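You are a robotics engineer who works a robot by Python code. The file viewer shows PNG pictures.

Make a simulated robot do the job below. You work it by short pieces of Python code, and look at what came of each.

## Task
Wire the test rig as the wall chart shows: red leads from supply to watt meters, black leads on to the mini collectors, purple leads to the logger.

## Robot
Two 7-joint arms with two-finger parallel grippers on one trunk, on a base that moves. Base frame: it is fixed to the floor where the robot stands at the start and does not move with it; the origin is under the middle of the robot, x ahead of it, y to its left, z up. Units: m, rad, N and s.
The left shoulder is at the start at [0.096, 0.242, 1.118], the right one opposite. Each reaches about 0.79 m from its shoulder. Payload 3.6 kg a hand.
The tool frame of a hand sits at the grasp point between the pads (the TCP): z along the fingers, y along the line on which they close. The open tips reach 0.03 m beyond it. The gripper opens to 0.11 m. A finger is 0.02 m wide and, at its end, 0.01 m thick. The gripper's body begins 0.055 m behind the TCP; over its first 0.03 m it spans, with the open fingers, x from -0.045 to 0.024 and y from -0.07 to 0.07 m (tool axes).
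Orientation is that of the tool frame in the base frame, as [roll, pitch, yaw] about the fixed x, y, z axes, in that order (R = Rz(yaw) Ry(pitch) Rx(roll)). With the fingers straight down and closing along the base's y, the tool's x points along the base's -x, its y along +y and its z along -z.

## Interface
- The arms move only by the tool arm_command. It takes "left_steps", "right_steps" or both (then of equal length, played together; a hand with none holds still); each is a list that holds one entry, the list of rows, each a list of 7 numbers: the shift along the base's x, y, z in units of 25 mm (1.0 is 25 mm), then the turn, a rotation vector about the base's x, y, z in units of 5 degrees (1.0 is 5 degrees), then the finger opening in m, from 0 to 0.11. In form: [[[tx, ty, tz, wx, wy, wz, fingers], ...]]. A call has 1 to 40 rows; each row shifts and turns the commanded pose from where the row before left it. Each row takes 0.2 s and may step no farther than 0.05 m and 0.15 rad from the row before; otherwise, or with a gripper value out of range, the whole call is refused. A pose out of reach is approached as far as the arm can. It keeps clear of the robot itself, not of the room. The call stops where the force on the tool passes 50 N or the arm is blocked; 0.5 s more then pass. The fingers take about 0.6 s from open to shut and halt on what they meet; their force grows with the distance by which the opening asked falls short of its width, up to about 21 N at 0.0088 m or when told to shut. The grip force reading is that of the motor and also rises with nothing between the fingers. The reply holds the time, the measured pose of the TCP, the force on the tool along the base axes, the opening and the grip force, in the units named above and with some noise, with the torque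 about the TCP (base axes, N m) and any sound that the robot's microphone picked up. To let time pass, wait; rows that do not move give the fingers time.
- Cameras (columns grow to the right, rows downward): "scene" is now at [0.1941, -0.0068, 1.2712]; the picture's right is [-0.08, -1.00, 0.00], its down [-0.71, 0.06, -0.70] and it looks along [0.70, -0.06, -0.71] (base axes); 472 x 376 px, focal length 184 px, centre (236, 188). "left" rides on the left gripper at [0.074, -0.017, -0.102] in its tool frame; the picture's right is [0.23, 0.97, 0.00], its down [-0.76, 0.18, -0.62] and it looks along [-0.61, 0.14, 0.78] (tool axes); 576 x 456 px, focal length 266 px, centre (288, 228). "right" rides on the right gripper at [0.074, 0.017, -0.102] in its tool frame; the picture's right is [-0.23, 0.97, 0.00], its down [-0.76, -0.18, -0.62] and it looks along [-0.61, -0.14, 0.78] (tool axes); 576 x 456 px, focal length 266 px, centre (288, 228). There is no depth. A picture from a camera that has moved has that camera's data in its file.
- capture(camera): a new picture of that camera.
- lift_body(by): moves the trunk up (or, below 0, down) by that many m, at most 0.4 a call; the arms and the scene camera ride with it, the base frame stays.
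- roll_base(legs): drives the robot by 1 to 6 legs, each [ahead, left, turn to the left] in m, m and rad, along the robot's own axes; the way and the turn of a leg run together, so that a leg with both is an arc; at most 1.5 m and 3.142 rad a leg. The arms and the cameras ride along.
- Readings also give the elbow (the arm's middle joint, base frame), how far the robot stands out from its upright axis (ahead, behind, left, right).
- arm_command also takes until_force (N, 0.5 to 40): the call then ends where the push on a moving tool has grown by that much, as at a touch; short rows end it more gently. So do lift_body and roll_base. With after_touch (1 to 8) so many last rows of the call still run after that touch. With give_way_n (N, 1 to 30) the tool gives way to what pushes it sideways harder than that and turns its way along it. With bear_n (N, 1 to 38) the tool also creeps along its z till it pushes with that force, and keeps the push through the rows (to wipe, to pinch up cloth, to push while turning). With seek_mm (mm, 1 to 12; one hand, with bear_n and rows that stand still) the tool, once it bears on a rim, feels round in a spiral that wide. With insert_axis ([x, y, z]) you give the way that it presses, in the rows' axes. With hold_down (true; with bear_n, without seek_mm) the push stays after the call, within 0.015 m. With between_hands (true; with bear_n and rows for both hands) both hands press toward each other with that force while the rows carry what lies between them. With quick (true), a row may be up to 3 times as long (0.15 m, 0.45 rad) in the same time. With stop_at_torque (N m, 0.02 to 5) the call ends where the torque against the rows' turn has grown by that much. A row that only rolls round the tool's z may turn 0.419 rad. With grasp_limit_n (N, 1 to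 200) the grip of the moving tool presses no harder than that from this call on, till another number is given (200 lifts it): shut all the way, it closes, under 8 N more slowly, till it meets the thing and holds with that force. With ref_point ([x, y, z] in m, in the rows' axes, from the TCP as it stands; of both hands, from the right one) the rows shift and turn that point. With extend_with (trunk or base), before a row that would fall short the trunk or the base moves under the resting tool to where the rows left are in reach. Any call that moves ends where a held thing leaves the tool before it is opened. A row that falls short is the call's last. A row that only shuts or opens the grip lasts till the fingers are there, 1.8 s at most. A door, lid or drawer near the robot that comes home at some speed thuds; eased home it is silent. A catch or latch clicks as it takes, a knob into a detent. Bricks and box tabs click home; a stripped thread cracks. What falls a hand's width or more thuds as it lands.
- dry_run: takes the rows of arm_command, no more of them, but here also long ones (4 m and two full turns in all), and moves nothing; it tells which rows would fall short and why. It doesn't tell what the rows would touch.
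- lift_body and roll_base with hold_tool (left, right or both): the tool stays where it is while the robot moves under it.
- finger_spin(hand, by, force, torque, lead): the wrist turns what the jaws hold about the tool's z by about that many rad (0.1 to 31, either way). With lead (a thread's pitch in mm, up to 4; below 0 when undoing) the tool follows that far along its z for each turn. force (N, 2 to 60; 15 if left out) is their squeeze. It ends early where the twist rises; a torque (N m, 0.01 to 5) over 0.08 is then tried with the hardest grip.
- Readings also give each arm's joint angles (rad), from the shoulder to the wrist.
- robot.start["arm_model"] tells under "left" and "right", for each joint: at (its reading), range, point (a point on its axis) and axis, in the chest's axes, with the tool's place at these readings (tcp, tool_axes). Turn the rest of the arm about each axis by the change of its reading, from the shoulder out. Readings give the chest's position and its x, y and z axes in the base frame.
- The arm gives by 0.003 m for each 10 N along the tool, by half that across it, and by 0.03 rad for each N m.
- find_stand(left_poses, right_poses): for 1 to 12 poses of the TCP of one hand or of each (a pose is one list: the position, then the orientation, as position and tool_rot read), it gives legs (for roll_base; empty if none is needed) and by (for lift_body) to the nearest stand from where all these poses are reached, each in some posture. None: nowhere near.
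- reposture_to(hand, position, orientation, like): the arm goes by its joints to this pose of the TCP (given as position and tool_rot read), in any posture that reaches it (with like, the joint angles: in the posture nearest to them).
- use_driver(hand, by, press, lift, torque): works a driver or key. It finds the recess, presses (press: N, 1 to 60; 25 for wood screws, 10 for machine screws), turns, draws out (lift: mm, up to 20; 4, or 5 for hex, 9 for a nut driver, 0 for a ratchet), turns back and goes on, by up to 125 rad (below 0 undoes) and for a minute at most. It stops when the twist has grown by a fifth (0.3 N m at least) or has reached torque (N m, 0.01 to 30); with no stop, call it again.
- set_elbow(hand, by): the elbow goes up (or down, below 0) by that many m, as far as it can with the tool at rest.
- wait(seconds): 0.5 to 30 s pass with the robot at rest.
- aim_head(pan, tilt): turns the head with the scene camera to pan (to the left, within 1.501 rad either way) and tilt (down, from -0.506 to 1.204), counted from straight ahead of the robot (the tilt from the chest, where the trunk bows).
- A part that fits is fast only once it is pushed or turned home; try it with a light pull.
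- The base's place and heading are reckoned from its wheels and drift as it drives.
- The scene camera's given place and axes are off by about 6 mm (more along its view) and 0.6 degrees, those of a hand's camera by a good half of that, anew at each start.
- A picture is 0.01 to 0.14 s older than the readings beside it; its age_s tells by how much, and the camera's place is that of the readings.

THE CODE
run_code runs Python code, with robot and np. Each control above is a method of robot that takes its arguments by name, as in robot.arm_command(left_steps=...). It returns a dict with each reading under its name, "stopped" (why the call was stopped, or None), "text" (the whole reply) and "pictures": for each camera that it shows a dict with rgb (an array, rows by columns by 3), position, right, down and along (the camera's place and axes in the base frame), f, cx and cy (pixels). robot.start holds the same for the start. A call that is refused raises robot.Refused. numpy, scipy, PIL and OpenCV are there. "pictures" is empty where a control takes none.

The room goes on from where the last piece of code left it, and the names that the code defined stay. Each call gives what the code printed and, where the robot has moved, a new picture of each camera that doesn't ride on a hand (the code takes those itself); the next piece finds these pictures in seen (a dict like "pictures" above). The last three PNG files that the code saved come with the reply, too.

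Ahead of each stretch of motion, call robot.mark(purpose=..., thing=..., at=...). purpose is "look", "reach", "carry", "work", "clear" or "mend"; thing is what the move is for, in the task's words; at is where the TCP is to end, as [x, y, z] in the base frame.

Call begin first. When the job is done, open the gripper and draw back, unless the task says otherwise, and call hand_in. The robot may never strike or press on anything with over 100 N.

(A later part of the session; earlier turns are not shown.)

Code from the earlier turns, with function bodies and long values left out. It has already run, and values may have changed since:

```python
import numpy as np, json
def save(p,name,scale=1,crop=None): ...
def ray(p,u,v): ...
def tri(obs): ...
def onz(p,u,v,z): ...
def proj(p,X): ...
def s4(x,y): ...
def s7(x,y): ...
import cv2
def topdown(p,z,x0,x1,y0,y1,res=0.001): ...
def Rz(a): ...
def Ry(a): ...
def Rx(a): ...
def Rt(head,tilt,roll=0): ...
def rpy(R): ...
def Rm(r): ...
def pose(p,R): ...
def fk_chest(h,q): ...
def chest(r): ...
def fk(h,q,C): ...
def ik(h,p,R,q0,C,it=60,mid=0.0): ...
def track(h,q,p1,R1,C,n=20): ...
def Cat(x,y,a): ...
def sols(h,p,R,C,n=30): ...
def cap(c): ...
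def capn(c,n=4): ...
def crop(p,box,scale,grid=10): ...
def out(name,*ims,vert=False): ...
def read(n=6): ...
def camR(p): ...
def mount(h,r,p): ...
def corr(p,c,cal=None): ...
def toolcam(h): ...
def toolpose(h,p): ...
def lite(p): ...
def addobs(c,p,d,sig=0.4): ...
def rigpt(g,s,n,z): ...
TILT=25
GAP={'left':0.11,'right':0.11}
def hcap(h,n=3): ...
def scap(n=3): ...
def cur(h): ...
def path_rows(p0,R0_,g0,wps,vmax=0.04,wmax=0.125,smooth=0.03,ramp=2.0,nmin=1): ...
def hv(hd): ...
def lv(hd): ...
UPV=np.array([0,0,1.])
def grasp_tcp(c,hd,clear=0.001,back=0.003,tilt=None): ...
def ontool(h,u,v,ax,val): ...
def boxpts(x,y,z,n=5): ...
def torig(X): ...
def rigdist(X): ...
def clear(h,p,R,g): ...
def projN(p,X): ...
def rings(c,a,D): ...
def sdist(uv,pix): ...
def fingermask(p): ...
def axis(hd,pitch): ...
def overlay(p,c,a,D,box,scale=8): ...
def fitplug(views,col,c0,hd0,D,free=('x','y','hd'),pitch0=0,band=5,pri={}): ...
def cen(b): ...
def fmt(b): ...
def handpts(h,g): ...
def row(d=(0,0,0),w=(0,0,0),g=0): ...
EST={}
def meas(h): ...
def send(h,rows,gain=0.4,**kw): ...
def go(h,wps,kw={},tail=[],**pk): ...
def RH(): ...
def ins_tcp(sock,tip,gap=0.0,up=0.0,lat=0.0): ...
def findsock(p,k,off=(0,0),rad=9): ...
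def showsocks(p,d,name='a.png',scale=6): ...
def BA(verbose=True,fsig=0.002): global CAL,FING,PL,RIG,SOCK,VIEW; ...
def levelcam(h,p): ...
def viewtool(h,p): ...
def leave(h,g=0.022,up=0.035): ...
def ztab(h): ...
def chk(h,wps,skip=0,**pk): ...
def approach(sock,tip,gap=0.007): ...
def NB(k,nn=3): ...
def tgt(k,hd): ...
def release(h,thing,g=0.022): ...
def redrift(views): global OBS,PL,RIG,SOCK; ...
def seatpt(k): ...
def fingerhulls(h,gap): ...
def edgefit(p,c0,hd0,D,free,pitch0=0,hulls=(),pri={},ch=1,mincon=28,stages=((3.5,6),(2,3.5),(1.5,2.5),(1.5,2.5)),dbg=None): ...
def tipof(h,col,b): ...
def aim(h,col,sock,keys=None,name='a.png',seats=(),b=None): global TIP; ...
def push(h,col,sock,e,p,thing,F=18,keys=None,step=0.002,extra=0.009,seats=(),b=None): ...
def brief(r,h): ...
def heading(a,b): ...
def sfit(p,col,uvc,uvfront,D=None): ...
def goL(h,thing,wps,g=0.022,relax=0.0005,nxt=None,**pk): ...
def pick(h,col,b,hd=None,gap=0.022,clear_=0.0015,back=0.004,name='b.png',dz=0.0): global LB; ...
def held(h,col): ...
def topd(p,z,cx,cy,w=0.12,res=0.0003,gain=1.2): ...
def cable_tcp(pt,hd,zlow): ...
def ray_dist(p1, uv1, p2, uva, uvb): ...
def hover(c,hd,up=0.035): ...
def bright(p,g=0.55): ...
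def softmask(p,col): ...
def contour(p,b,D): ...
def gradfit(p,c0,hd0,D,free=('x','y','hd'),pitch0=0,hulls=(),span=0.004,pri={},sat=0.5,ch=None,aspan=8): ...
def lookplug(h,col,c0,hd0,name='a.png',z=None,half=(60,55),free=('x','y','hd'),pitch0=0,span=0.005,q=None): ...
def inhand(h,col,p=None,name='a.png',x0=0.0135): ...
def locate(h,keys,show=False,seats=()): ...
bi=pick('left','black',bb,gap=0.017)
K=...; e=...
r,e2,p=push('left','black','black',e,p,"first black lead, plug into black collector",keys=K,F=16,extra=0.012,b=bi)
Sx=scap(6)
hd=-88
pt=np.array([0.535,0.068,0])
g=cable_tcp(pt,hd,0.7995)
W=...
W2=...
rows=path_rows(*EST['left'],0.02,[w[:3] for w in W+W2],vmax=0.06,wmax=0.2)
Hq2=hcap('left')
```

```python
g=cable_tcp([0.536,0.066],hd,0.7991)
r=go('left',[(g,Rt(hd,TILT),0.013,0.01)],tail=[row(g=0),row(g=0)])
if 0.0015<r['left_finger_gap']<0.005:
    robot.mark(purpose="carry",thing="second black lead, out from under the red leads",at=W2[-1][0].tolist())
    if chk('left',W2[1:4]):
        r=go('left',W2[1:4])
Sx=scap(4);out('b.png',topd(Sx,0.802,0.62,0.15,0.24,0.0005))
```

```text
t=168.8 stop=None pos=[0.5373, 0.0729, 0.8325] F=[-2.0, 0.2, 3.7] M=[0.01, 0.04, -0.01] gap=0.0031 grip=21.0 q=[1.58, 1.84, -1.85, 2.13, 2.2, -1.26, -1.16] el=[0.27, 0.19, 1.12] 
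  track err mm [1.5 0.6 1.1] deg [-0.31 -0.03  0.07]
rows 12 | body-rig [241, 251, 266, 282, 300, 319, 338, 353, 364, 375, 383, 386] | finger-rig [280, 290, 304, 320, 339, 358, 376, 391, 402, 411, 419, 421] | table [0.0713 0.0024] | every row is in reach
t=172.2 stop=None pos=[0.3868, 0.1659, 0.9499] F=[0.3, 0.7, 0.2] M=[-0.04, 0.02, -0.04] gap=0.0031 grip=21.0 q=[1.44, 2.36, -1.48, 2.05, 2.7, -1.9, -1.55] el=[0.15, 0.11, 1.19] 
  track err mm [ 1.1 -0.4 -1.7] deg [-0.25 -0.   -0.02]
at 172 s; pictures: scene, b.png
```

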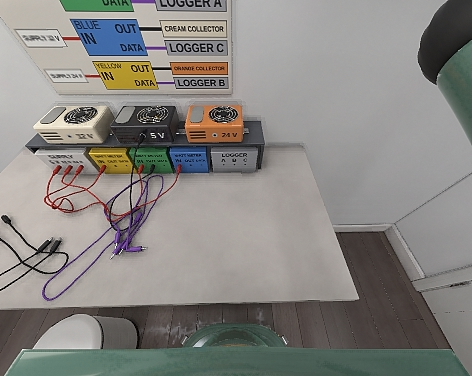

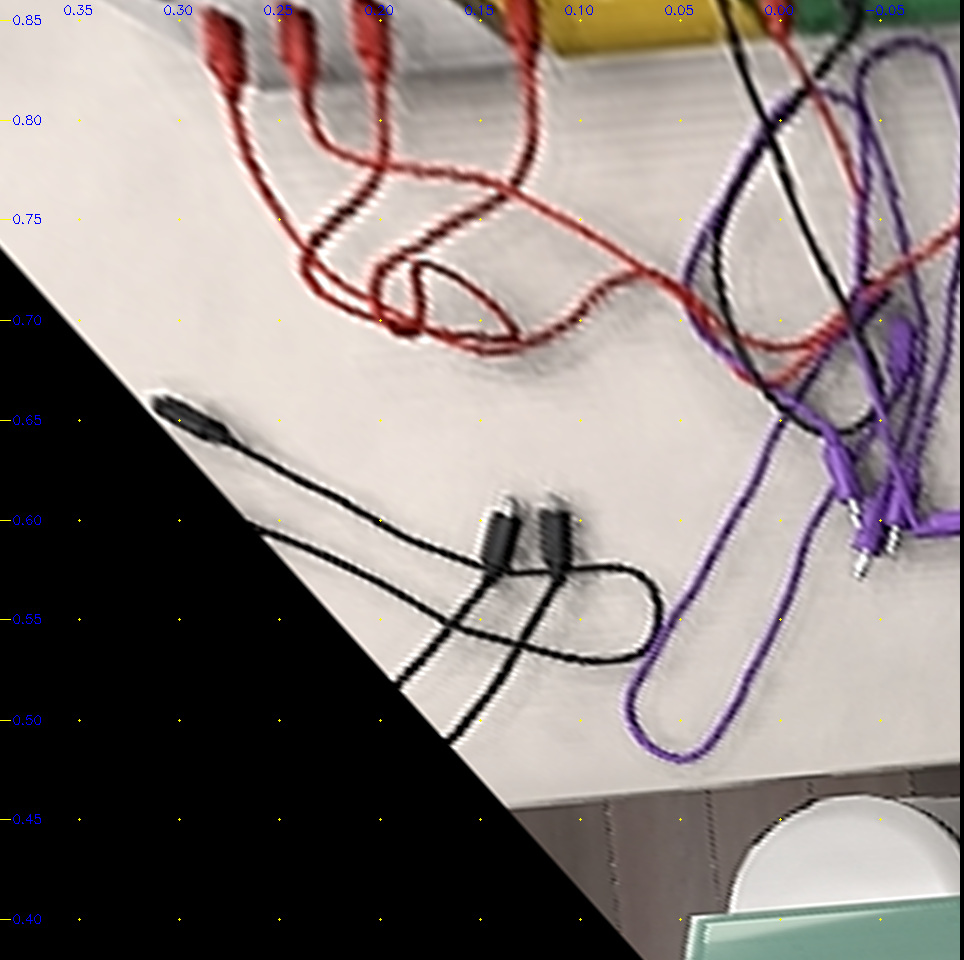

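```python
W3=[(cable_tcp([0.425,0.235],-108,0.885),Rt(-108,TILT),0,0.03),(cable_tcp([0.485,0.29],-122,0.807),Rt(-122,TILT),0,0.025)]
if chk('left',W3):
    r=go('left',W3,tail=[row(g=0.02)])
Sx=scap(4);Hq2=hcap('left');out('b.png',topd(Sx,0.802,0.6,0.15,0.2,0.0005),topd(Hq2,0.802,0.6,0.15,0.2,0.0005))
```

```text
rows 10 | body-rig [381, 367, 349, 331, 315, 298, 281, 266, 255, 252] | finger-rig [417, 405, 388, 371, 355, 338, 323, 309, 300, 297] | table [0.0776 0.0085] | every row is in reach
t=174.7 stop=None pos=[0.4906, 0.2958, 0.8382] F=[0.2, -0.2, 0.1] M=[0.03, 0.03, 0.02] gap=0.0202 grip=0.1 q=[1.46, 1.7, -1.69, 1.26, 2.56, -1.91, -2.11] el=[0.32, 0.2, 1.12] 
  track err mm [ 1.1 -0.2 -1. ] deg [-0.08  0.25 -0.1 ]
at 175 s; pictures: scene, b.png
```

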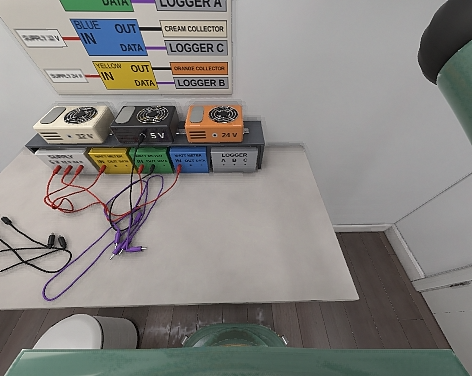

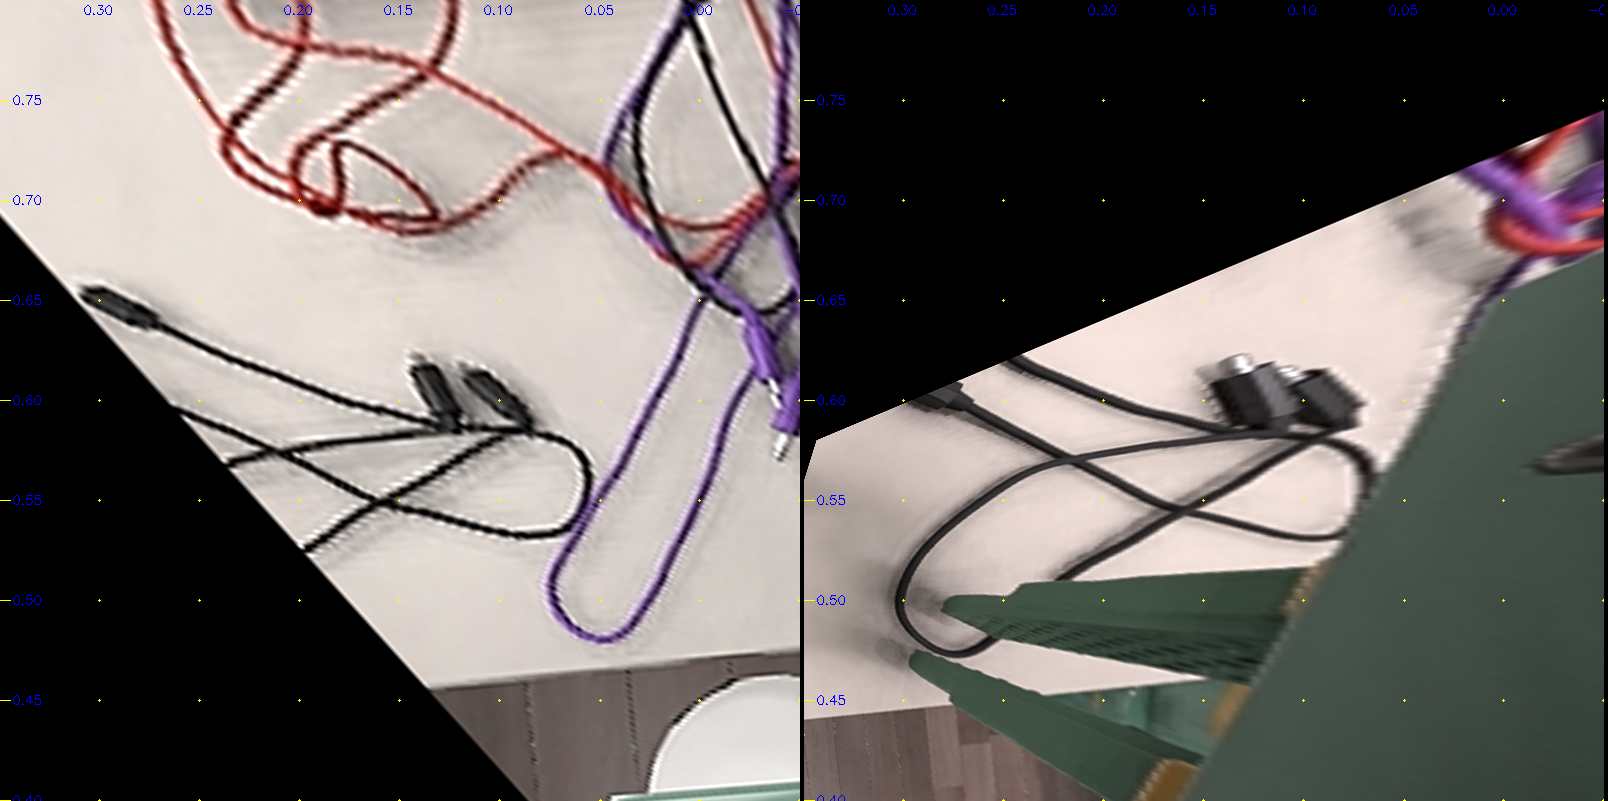

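```python
out('a.png',crop(Sx,(20,220,90,280),14))
bK2b=sfit(Sx,'black',(62.3,241),(60,237.3));bK2a=sfit(Sx,'black',(51,238.7),(52,234.7))
c=cen(bK2b);p0,R0_=EST['left']
for hd in (35,25,15):
    hov=hover(c,hd,0.028)
    W=[(p0+UPV*0.05,Rt(-112,TILT),0.02,0.025),(np.array([0.56,0.2,0.91]),Rt(-30,TILT),0.018),(hov,Rt(hd,TILT),0.016,0.025),(grasp_tcp(c,hd),Rt(hd,TILT),0.016,0.025)]
    chk('left',W)
```

```text
scene fit [0.6033 0.1018 0.804 ] hd 50.8 (54.0) rms 0.21 rig [ 0.183 -0.23 ]
  scene fit [0.6041 0.1302 0.804 ] hd 28.1 (24.5) rms 0.25 rig [ 0.211 -0.226]
rows 26 | body-rig [253, 258, 262, 262, 260, 258, 255, 251, 248, 245, 244, 243, 243, 243, 244, 243, 243, 243, 243, 242, 234, 228, 222, 215, 210, 208] | finger-rig [293, 295, 298, 295, 291, 285, 279, 272, 266, 260, 254, 248, 242, 237, 234, 232, 232, 232, 232, 231, 227, 224, 220, 217, 214, 212] | table [0.0701 0.001 ] | every row is in reach
rows 25 | body-rig [252, 258, 262, 262, 260, 259, 256, 251, 248, 246, 244, 243, 243, 243, 244, 243, 242, 241, 241, 242, 235, 228, 220, 215, 213] | finger-rig [293, 295, 298, 296, 291, 286, 279, 273, 267, 261, 256, 249, 244, 238, 234, 232, 232, 231, 231, 231, 227, 224, 220, 216, 215] | table [0.0701 0.001 ] | every row is in reach
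rows 23 | body-rig [253, 258, 262, 262, 260, 258, 255, 251, 248, 245, 244, 243, 243, 243, 243, 241, 240, 239, 239, 235, 227, 221, 219] | finger-rig [293, 295, 298, 295, 291, 285, 278, 272, 266, 260, 254, 248, 242, 237, 233, 232, 231, 230, 230, 228, 223, 219, 217] | table [0.0701 0.001 ] | every row is in reach
at 175 s; pictures: scene, a.png
```

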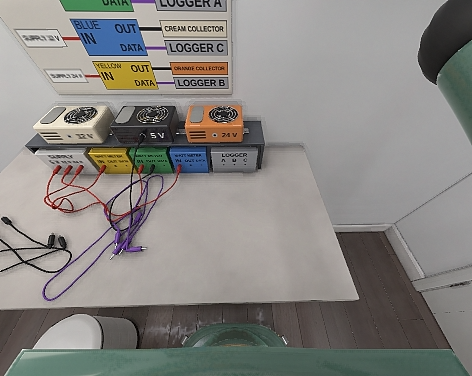

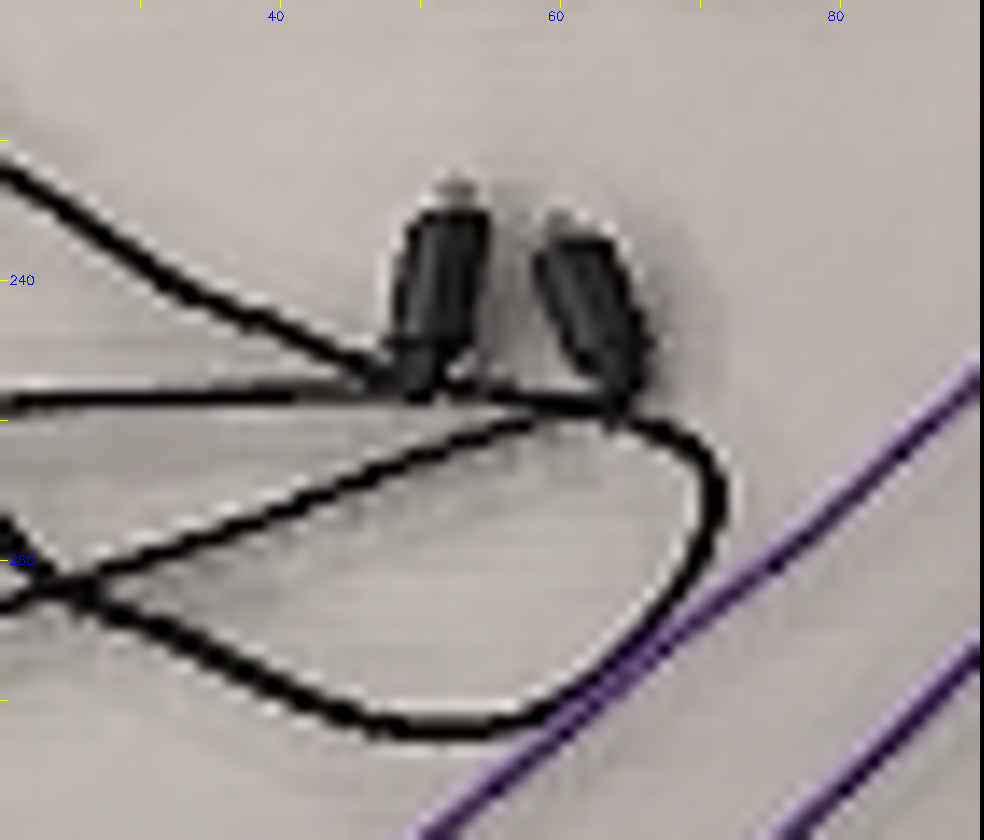

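```python
hd=32;hov=hover(c,hd,0.03)
W=[(p0+UPV*0.05,Rt(-112,TILT),0.02,0.025),(np.array([0.56,0.2,0.91]),Rt(-30,TILT),0.018),(hov,Rt(hd,TILT),0.018,0.025)]
robot.mark(purpose="reach",thing="second black lead, first plug",at=grasp_tcp(c,hd).tolist())
r=go('left',W,wmax=0.14)
b,q=lookplug('left','black',c,50)
out('b.png',crop(bright(q,0.6),(220,70,420,210),6),topd(bright(q,0.7),0.804,0.595,0.115,0.06,0.00015,1.0))
```

```text
t=179.4 stop=None pos=[0.5867, 0.0911, 0.86] F=[0.0, -0.7, -0.2] M=[0.02, 0.01, 0.02] gap=0.0190 grip=0.0 q=[1.25, 1.82, -1.51, 2.51, 1.16, -1.3, 1.79] el=[0.29, 0.2, 1.15] 
  track err mm [-0.3 -0.7 -0.3] deg [ 0.33 -0.18 -0.02]
  plug [0.6023 0.1016 0.804 ] hd 48.6 pitch 0.0 rms 0.00 score 0.83
at 179 s; pictures: scene, a.png
```

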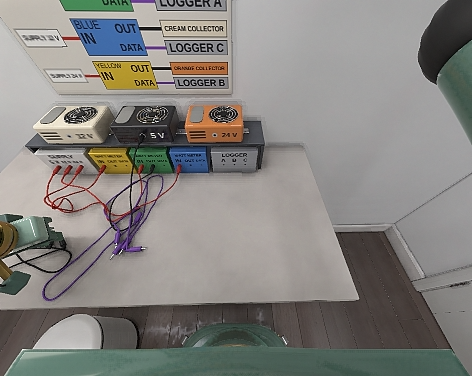

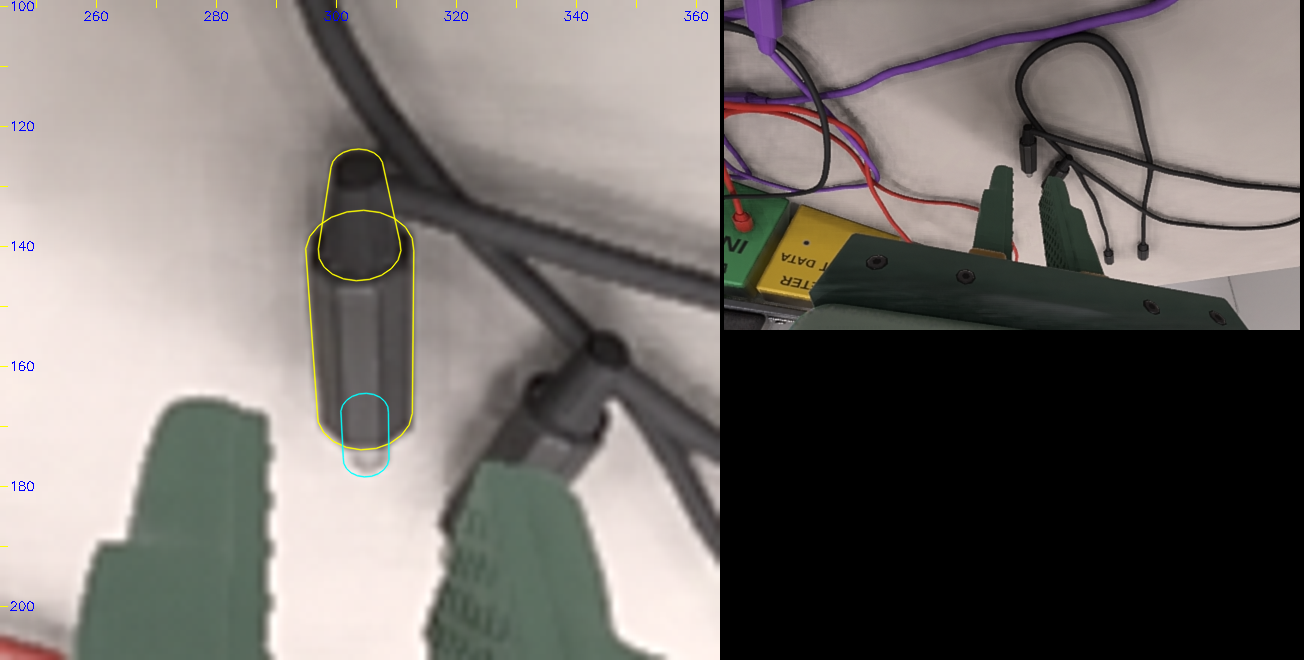

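```python
def footprint(im,c,hd,gap,cx,cy,w,res,back=0.004,col=(0,255,0)):
    th=np.radians(TILT);g=grasp_tcp(c,hd,back=back);lowf=0.03*np.sin(th)-0.01*np.cos(th);fr=0.03*np.sin(th)+0.01*np.cos(th)
    for s in (1,-1):
        for a0,a1,cc in ((lowf-0.003,fr,(0,160,0)),(lowf-0.0015,lowf+0.006,col)):
            P_=[g+hv(hd)*a+lv(hd)*s*l for a,l in ((a0,gap/2),(a1,gap/2),(a1,gap/2+0.0105),(a0,gap/2+0.0105))]
            cv2.polylines(im,[np.array([[(cy+w-p[1])/res,(cx+w-p[0])/res] for p in P_]).astype(np.int32)],True,cc,1)
    return im
ims=[]
for h_ in (32,18):
    cc=cen(b)-hv(b['hd'])*0.005+hv(h_)*0.005
    ims.append(footprint(topd(bright(q,0.7),0.803,0.595,0.11,0.05,0.00015,1.0),cc,h_,0.017,0.595,0.11,0.05,0.00015))
out('c.png',*ims)
```

```text
at 179 s; pictures: c.png
```

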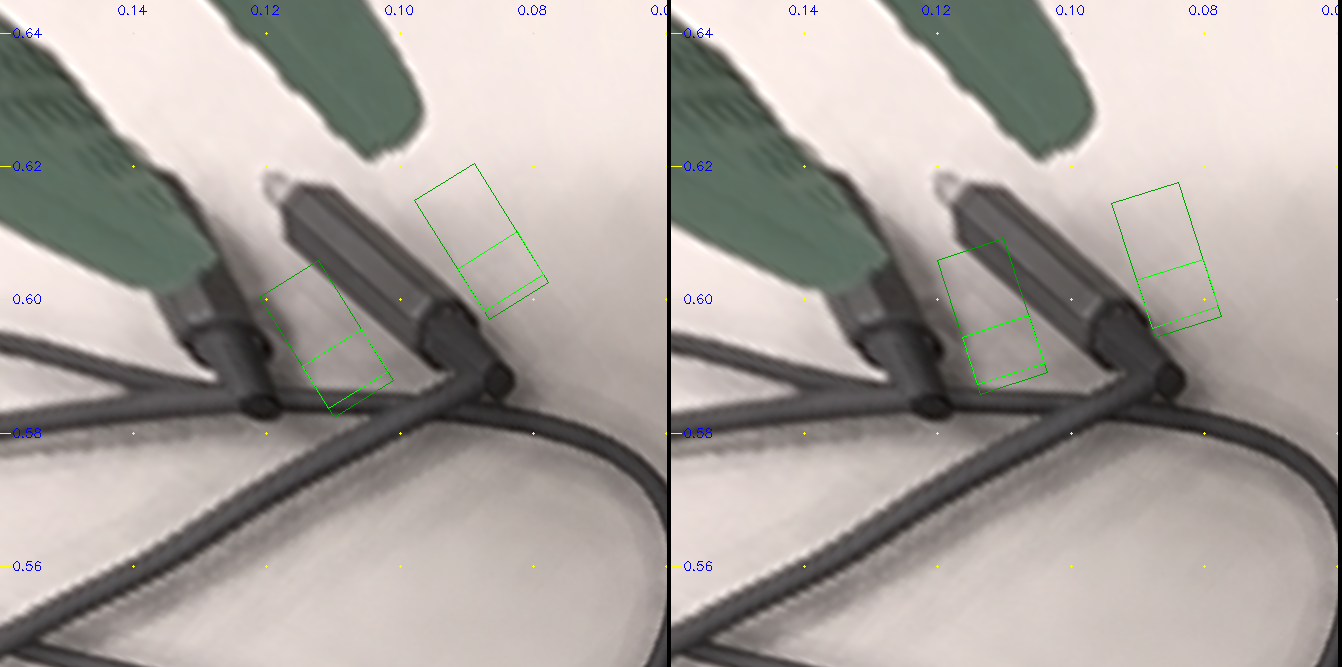

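```python
hd=31;cc=cen(b)-hv(b['hd'])*0.003+hv(hd)*0.003
g0=grasp_tcp(cc,hd,clear=0.0012,back=-0.001);g1=grasp_tcp(cc,hd,clear=0.0012,back=0.0042)
r=go('left',[(g0+UPV*0.012,Rt(hd,TILT),0.019,0.02),(g0,Rt(hd,TILT),0.019,0.008)],tail=[row((g1-g0)*0.6,g=0.019),row((g1-g0)*0.4,g=0.016),row(g=0),row(g=0)])
bi=inhand('left','black',name='b.png')
Hx=hcap('left');out('a.png',crop(bright(Hx,0.6),(220,100,420,240),6))
```

```text
t=181.8 stop=None pos=[0.5919, 0.0937, 0.8318] F=[-0.2, 0.2, 1.3] M=[0.0, 0.03, -0.02] gap=0.0102 grip=20.6 q=[1.2, 1.76, -1.57, 2.44, 1.04, -1.22, 1.8] el=[0.31, 0.2, 1.14] 
  track err mm [ 0.  -0.4  0.5] deg [-0.07  0.29  0.13]
  in hand x 0.0128 z -0.0258 pitch 0.1 score 0.60
at 182 s; pictures: scene, b.png, a.png
```

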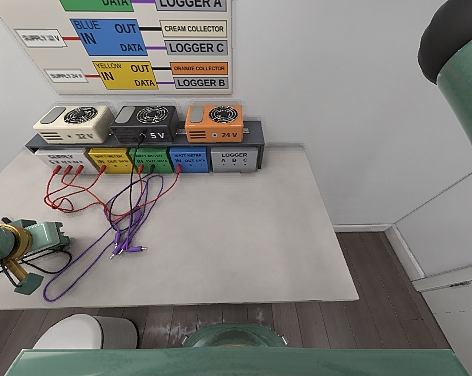

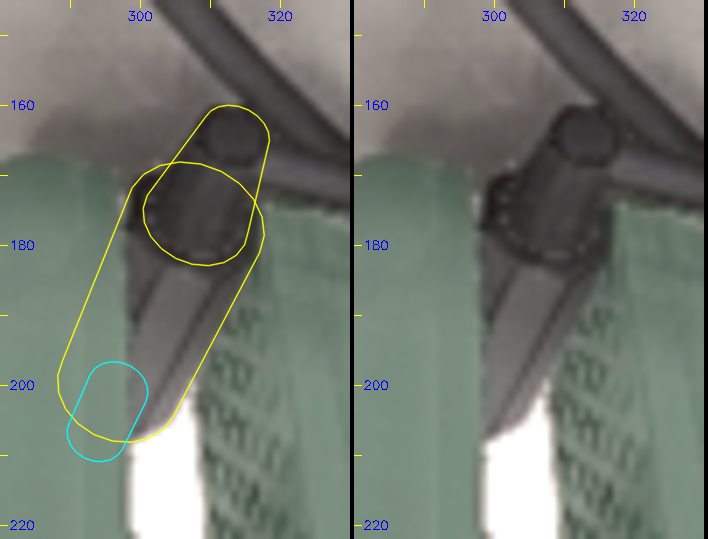

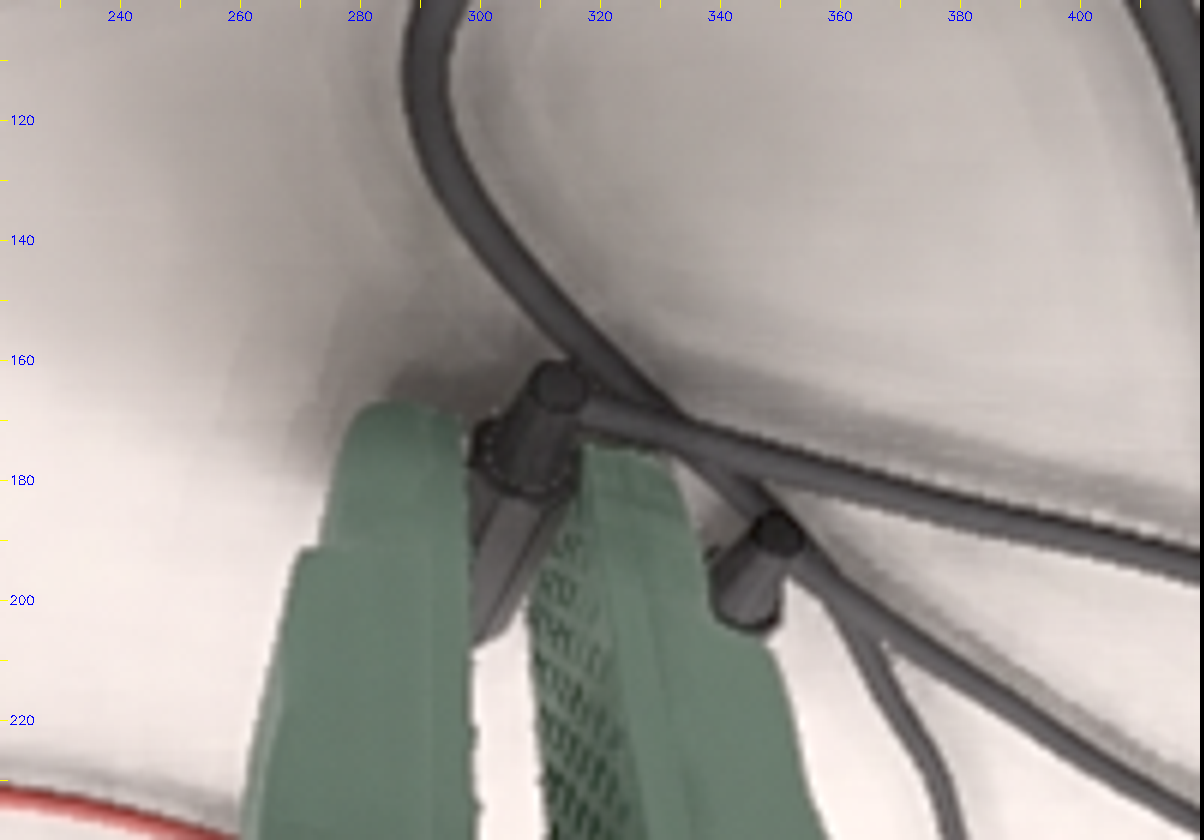

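```python
p0,R0_=EST['left'];TIP=tipof('left','black',bi)
W=[(p0+[0.022,0.005,0.05],Rt(26,TILT),0,0.025),(np.array([0.69,0.09,0.95]),Rt(12,TILT),0,0.035)]+approach('yO',TIP)
if chk('left',W):
    robot.mark(purpose="carry",thing="second black lead, plug to yellow watt meter OUT",at=ins_tcp(SOCK['yO'],TIP,-0.0095).tolist())
    r=go('left',W)
    K=['yD','gD'];SE=['s24','s12','gI']
    e,p=aim('left','black','yO',keys=K,seats=SE,b=bi)
```

```text
rows 13 | body-rig [210, 205, 199, 191, 171, 152, 130, 104, 81, 65, 54, 46, 43] | finger-rig [214, 207, 195, 176, 153, 131, 107, 82, 60, 43, 32, 24, 21] | table [0.0734 0.004 ] | every row is in reach
t=184.9 stop=None pos=[0.7949, 0.0536, 0.8639] F=[0.8, -0.6, -0.5] M=[-0.01, -0.01, -0.02] gap=0.0102 grip=20.9 q=[1.32, 1.21, -1.29, 1.88, 1.46, -1.35, 1.14] el=[0.46, 0.17, 1.07] 
  track err mm [-0.3 -1.6 -0.1] deg [ 0.07 -0.06  0.11]
  located by ['yD', 'gD', 's24', 's12', 'gI'] shift mm [-0.2  0.8 -0.5] mrad [-0.9  0.1  0. ] res px [ 0.2  0.  -0.1 -0.  -0.1 -0.1 -0.1 -0.3  0.   0.3]
  in hand x 0.0139 z -0.0266 pitch -0.4 score 0.73
  tip - socket (s,n,z) mm [-0.99 -7.21 -1.29] pitch 0.1 yaw 0.1
at 185 s; pictures: scene, a.png
```

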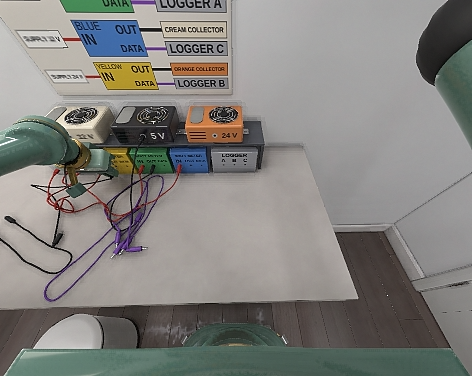

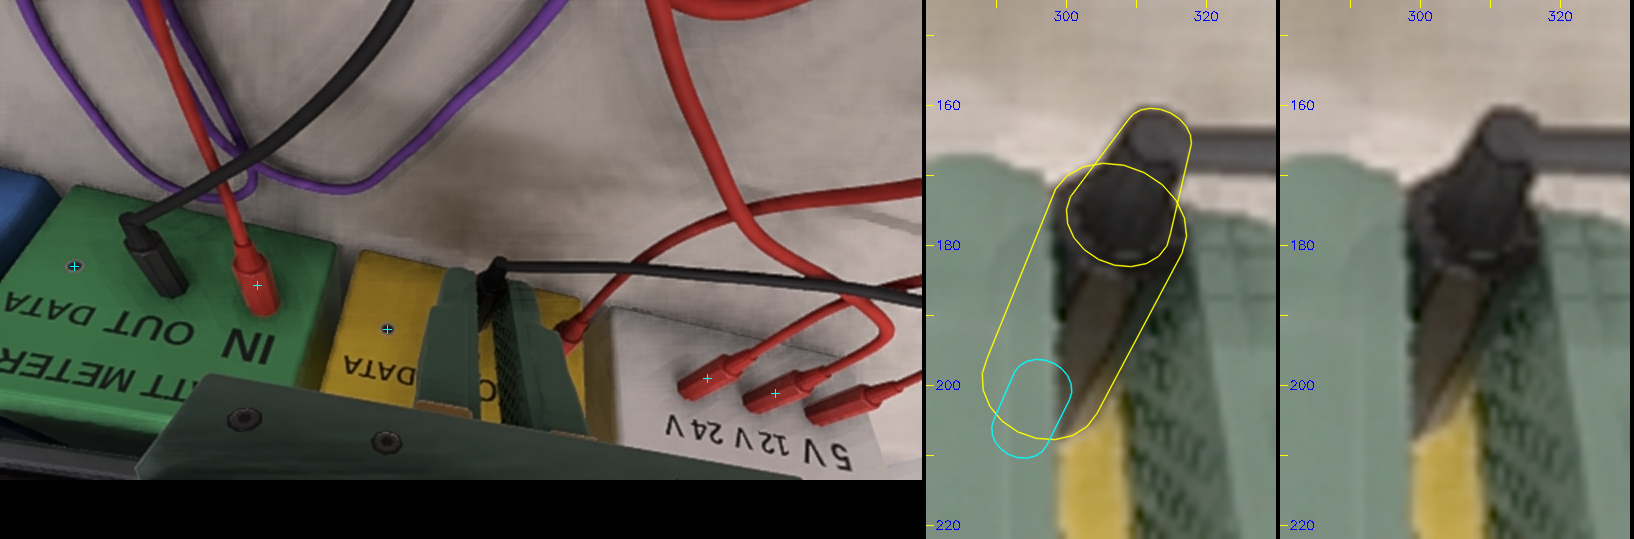

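```python
def blend(b1,b2):
    b=dict(b1)
    for k in ('x','z','pitch'): b[k]=(b1[k]+b2[k])/2
    return b
bi=blend(bi,inhand('left','black',p,name=None))
e,p=aim('left','black','yO',keys=K,seats=SE,b=bi)
r,e2,p=push('left','black','yO',e,p,"second black lead, plug into yellow watt meter OUT",keys=K,seats=SE,F=16,extra=0.012,b=bi)
Sx=scap(6);out('c.png',crop(Sx,(0,165,150,305),8))
```

```text
in hand x 0.0139 z -0.0266 pitch -0.4 score 0.73
  located by ['yD', 'gD', 's24', 's12', 'gI'] shift mm [-0.2  0.8 -0.5] mrad [-0.9  0.1  0. ] res px [ 0.2  0.  -0.1 -0.  -0.1 -0.1 -0.2 -0.3  0.   0.3]
  in hand x 0.0143 z -0.0268 pitch 0.0 score 0.73
  tip - socket (s,n,z) mm [-0.99 -6.68 -1.78] pitch -0.2 yaw 0.1
t=188.1 stop=stopped in row 13 (left hand): the force on the tool changed by as much as was asked; the commanded pose now l pos=[0.8115, 0.0561, 0.8646] F=[-6.0, -1.3, 2.7] M=[-0.02, 0.12, -0.03] gap=0.0102 grip=20.9 q=[1.34, 1.17, -1.27, 1.8, 1.5, -1.37, 1.09] el=[0.47, 0.17, 1.06] ['heard: snap']
  located by ['yD', 'gD', 's24', 's12', 'gI'] shift mm [-0.9 -0.1 -0.7] mrad [-1.2  0.2  0.5] res px [ 0.1 -0.1 -0.   0.1  0.1 -0.2 -0.2 -0.2 -0.3  0.1]
  in hand x 0.0137 z -0.0266 pitch -0.7 score 0.63
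  tip - socket (s,n,z) mm [0.21 9.43 0.21] pitch -0.9 yaw -0.2
at 188 s; pictures: scene, a.png, c.png
```

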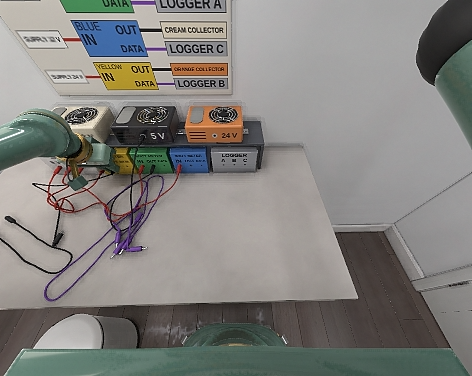

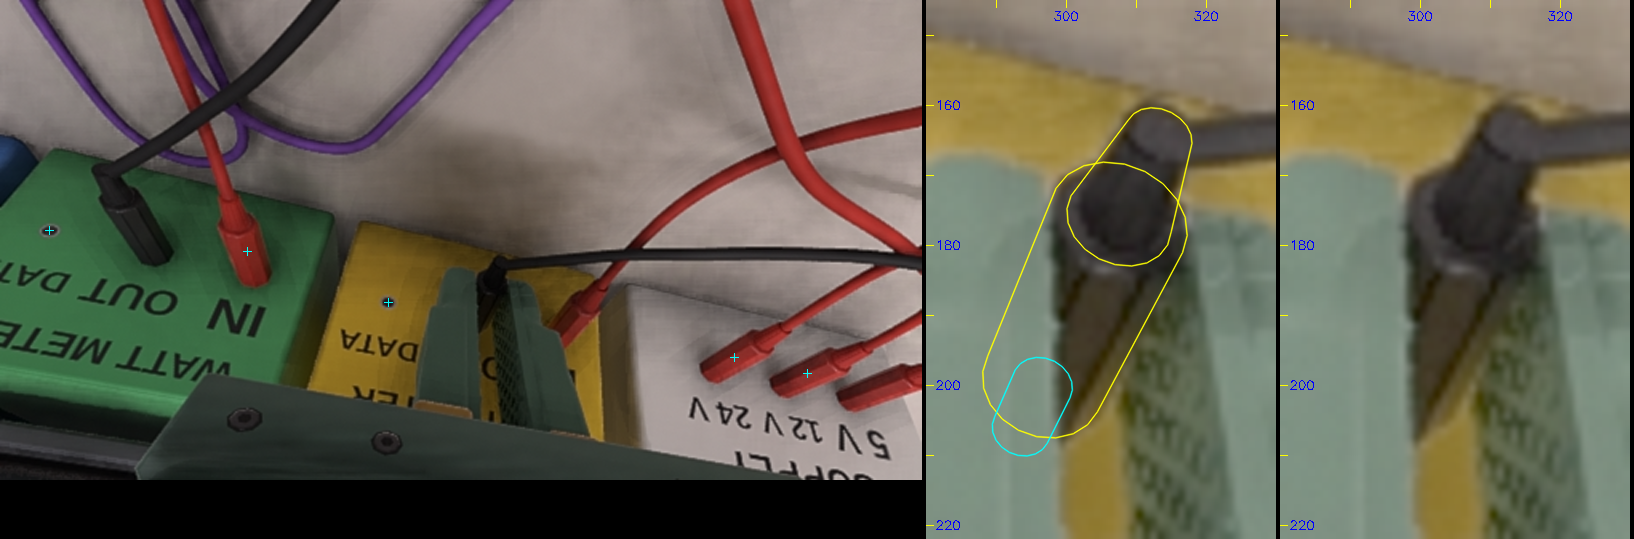

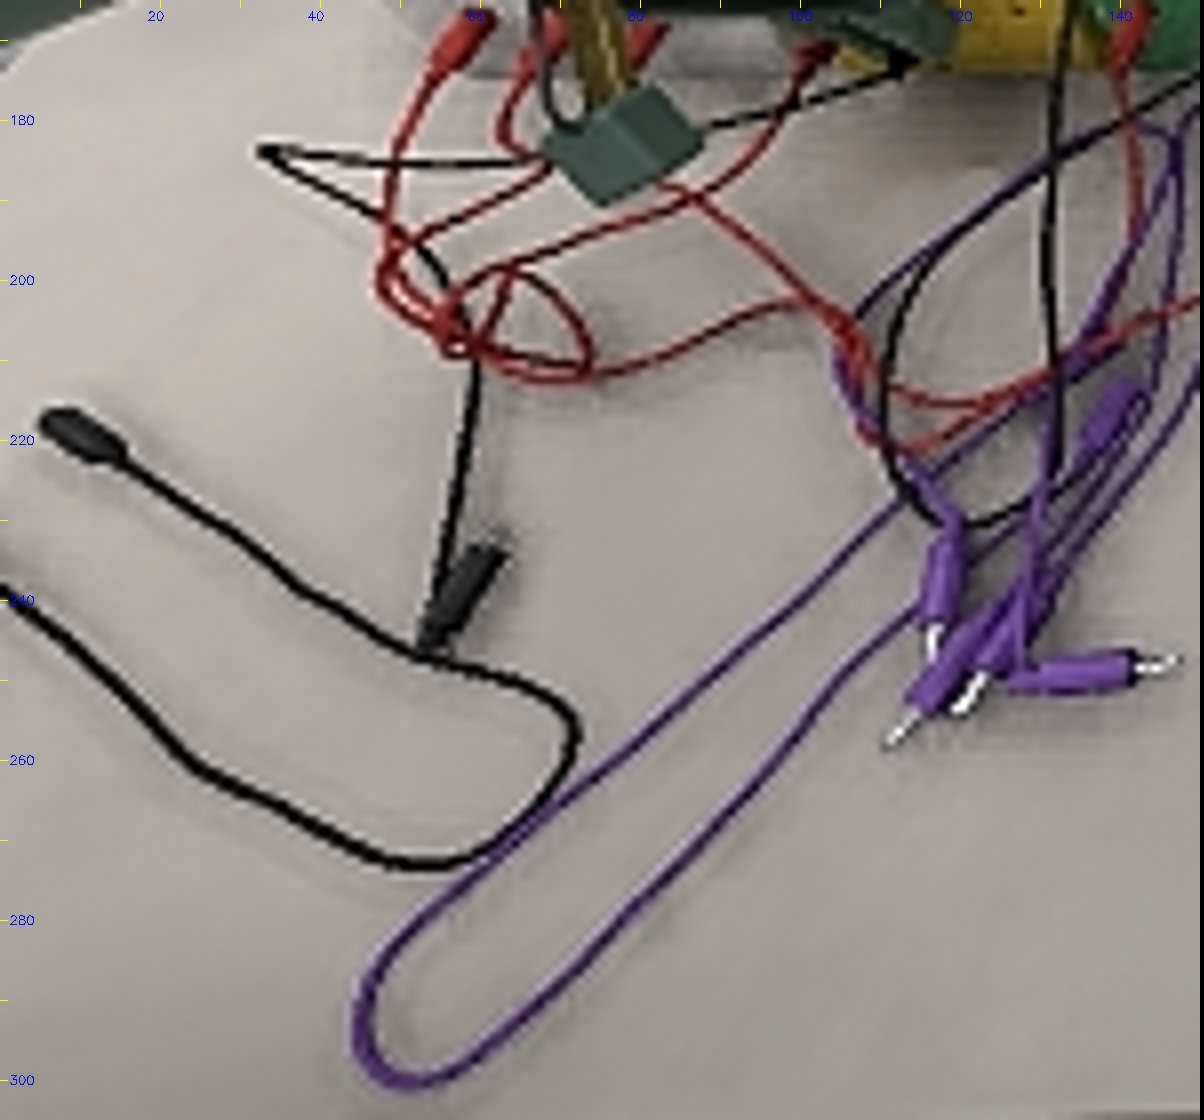

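```python
bK2a=sfit(Sx,'black',(58,238.3),(61.5,233.8));c=cen(bK2a)
print('cable',onz(Sx,53.5,246,0.804),onz(Sx,57.3,225,0.804),heading(onz(Sx,53.5,246,0.804),onz(Sx,57.3,225,0.804)))
hd=-5;hov=hover(c,hd,0.035)+hv(hd)*0.015
W=[leave('left'),(np.array([0.70,0.09,0.94]),Rt(0,TILT),0.024),(hov+UPV*0.025+[0.005,0,0],Rt(hd,TILT),0.03),(hov,Rt(hd,TILT),0.03,0.025)]
GAP['left']=0.02
if chk('left',W,skip=1):
    r=goL('left',"second black lead, plug in yellow watt meter OUT",W,g=0.02,nxt=("second black lead, second plug",grasp_tcp(c,hd)))
    b,q=lookplug('left','black',c,bK2a['hd'])
    out('c.png',topd(bright(q,0.7),0.804,0.62,0.115,0.07,0.0002,1.0))
```

```text
scene fit [0.6093 0.1184 0.804 ] hd 1.1 (-4.7) rms 0.32 rig [ 0.199 -0.222]
cable [0.5898 0.1171 0.804 ] [0.6447 0.1453 0.804 ] 27.18485349252751
rows 10 | body-rig [28, 38, 59, 91, 125, 156, 185, 203, 207, 207] | finger-rig [7, 17, 38, 69, 102, 133, 164, 189, 199, 200] | table [0.1051 0.036 ] | every row is in reach
t=189.2 stop=None pos=[0.8126, 0.0591, 0.8653] F=[0.8, -0.6, 0.2] M=[-0.02, 0.02, 0.0] gap=0.0201 grip=0.0 q=[1.33, 1.17, -1.27, 1.81, 1.48, -1.36, 1.09] el=[0.47, 0.17, 1.07] 
  track err mm [ 0.5  2.  -0.2] deg [ 0.47 -0.66 -0.05]
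t=191.8 stop=None pos=[0.6042, 0.1186, 0.8662] F=[0.5, -0.3, 0.9] M=[-0.01, 0.02, 0.02] gap=0.0300 grip=0.0 q=[1.27, 1.91, -1.5, 2.29, 1.48, -0.85, 0.58] el=[0.27, 0.19, 1.16] 
  track err mm [-1.3 -0.2  0.3] deg [ 0.19 -0.43  0.21]
  plug [0.6087 0.1196 0.804 ] hd 4.4 pitch 0.0 rms 0.00 score 0.71
at 192 s; pictures: scene, a.png, c.png
```

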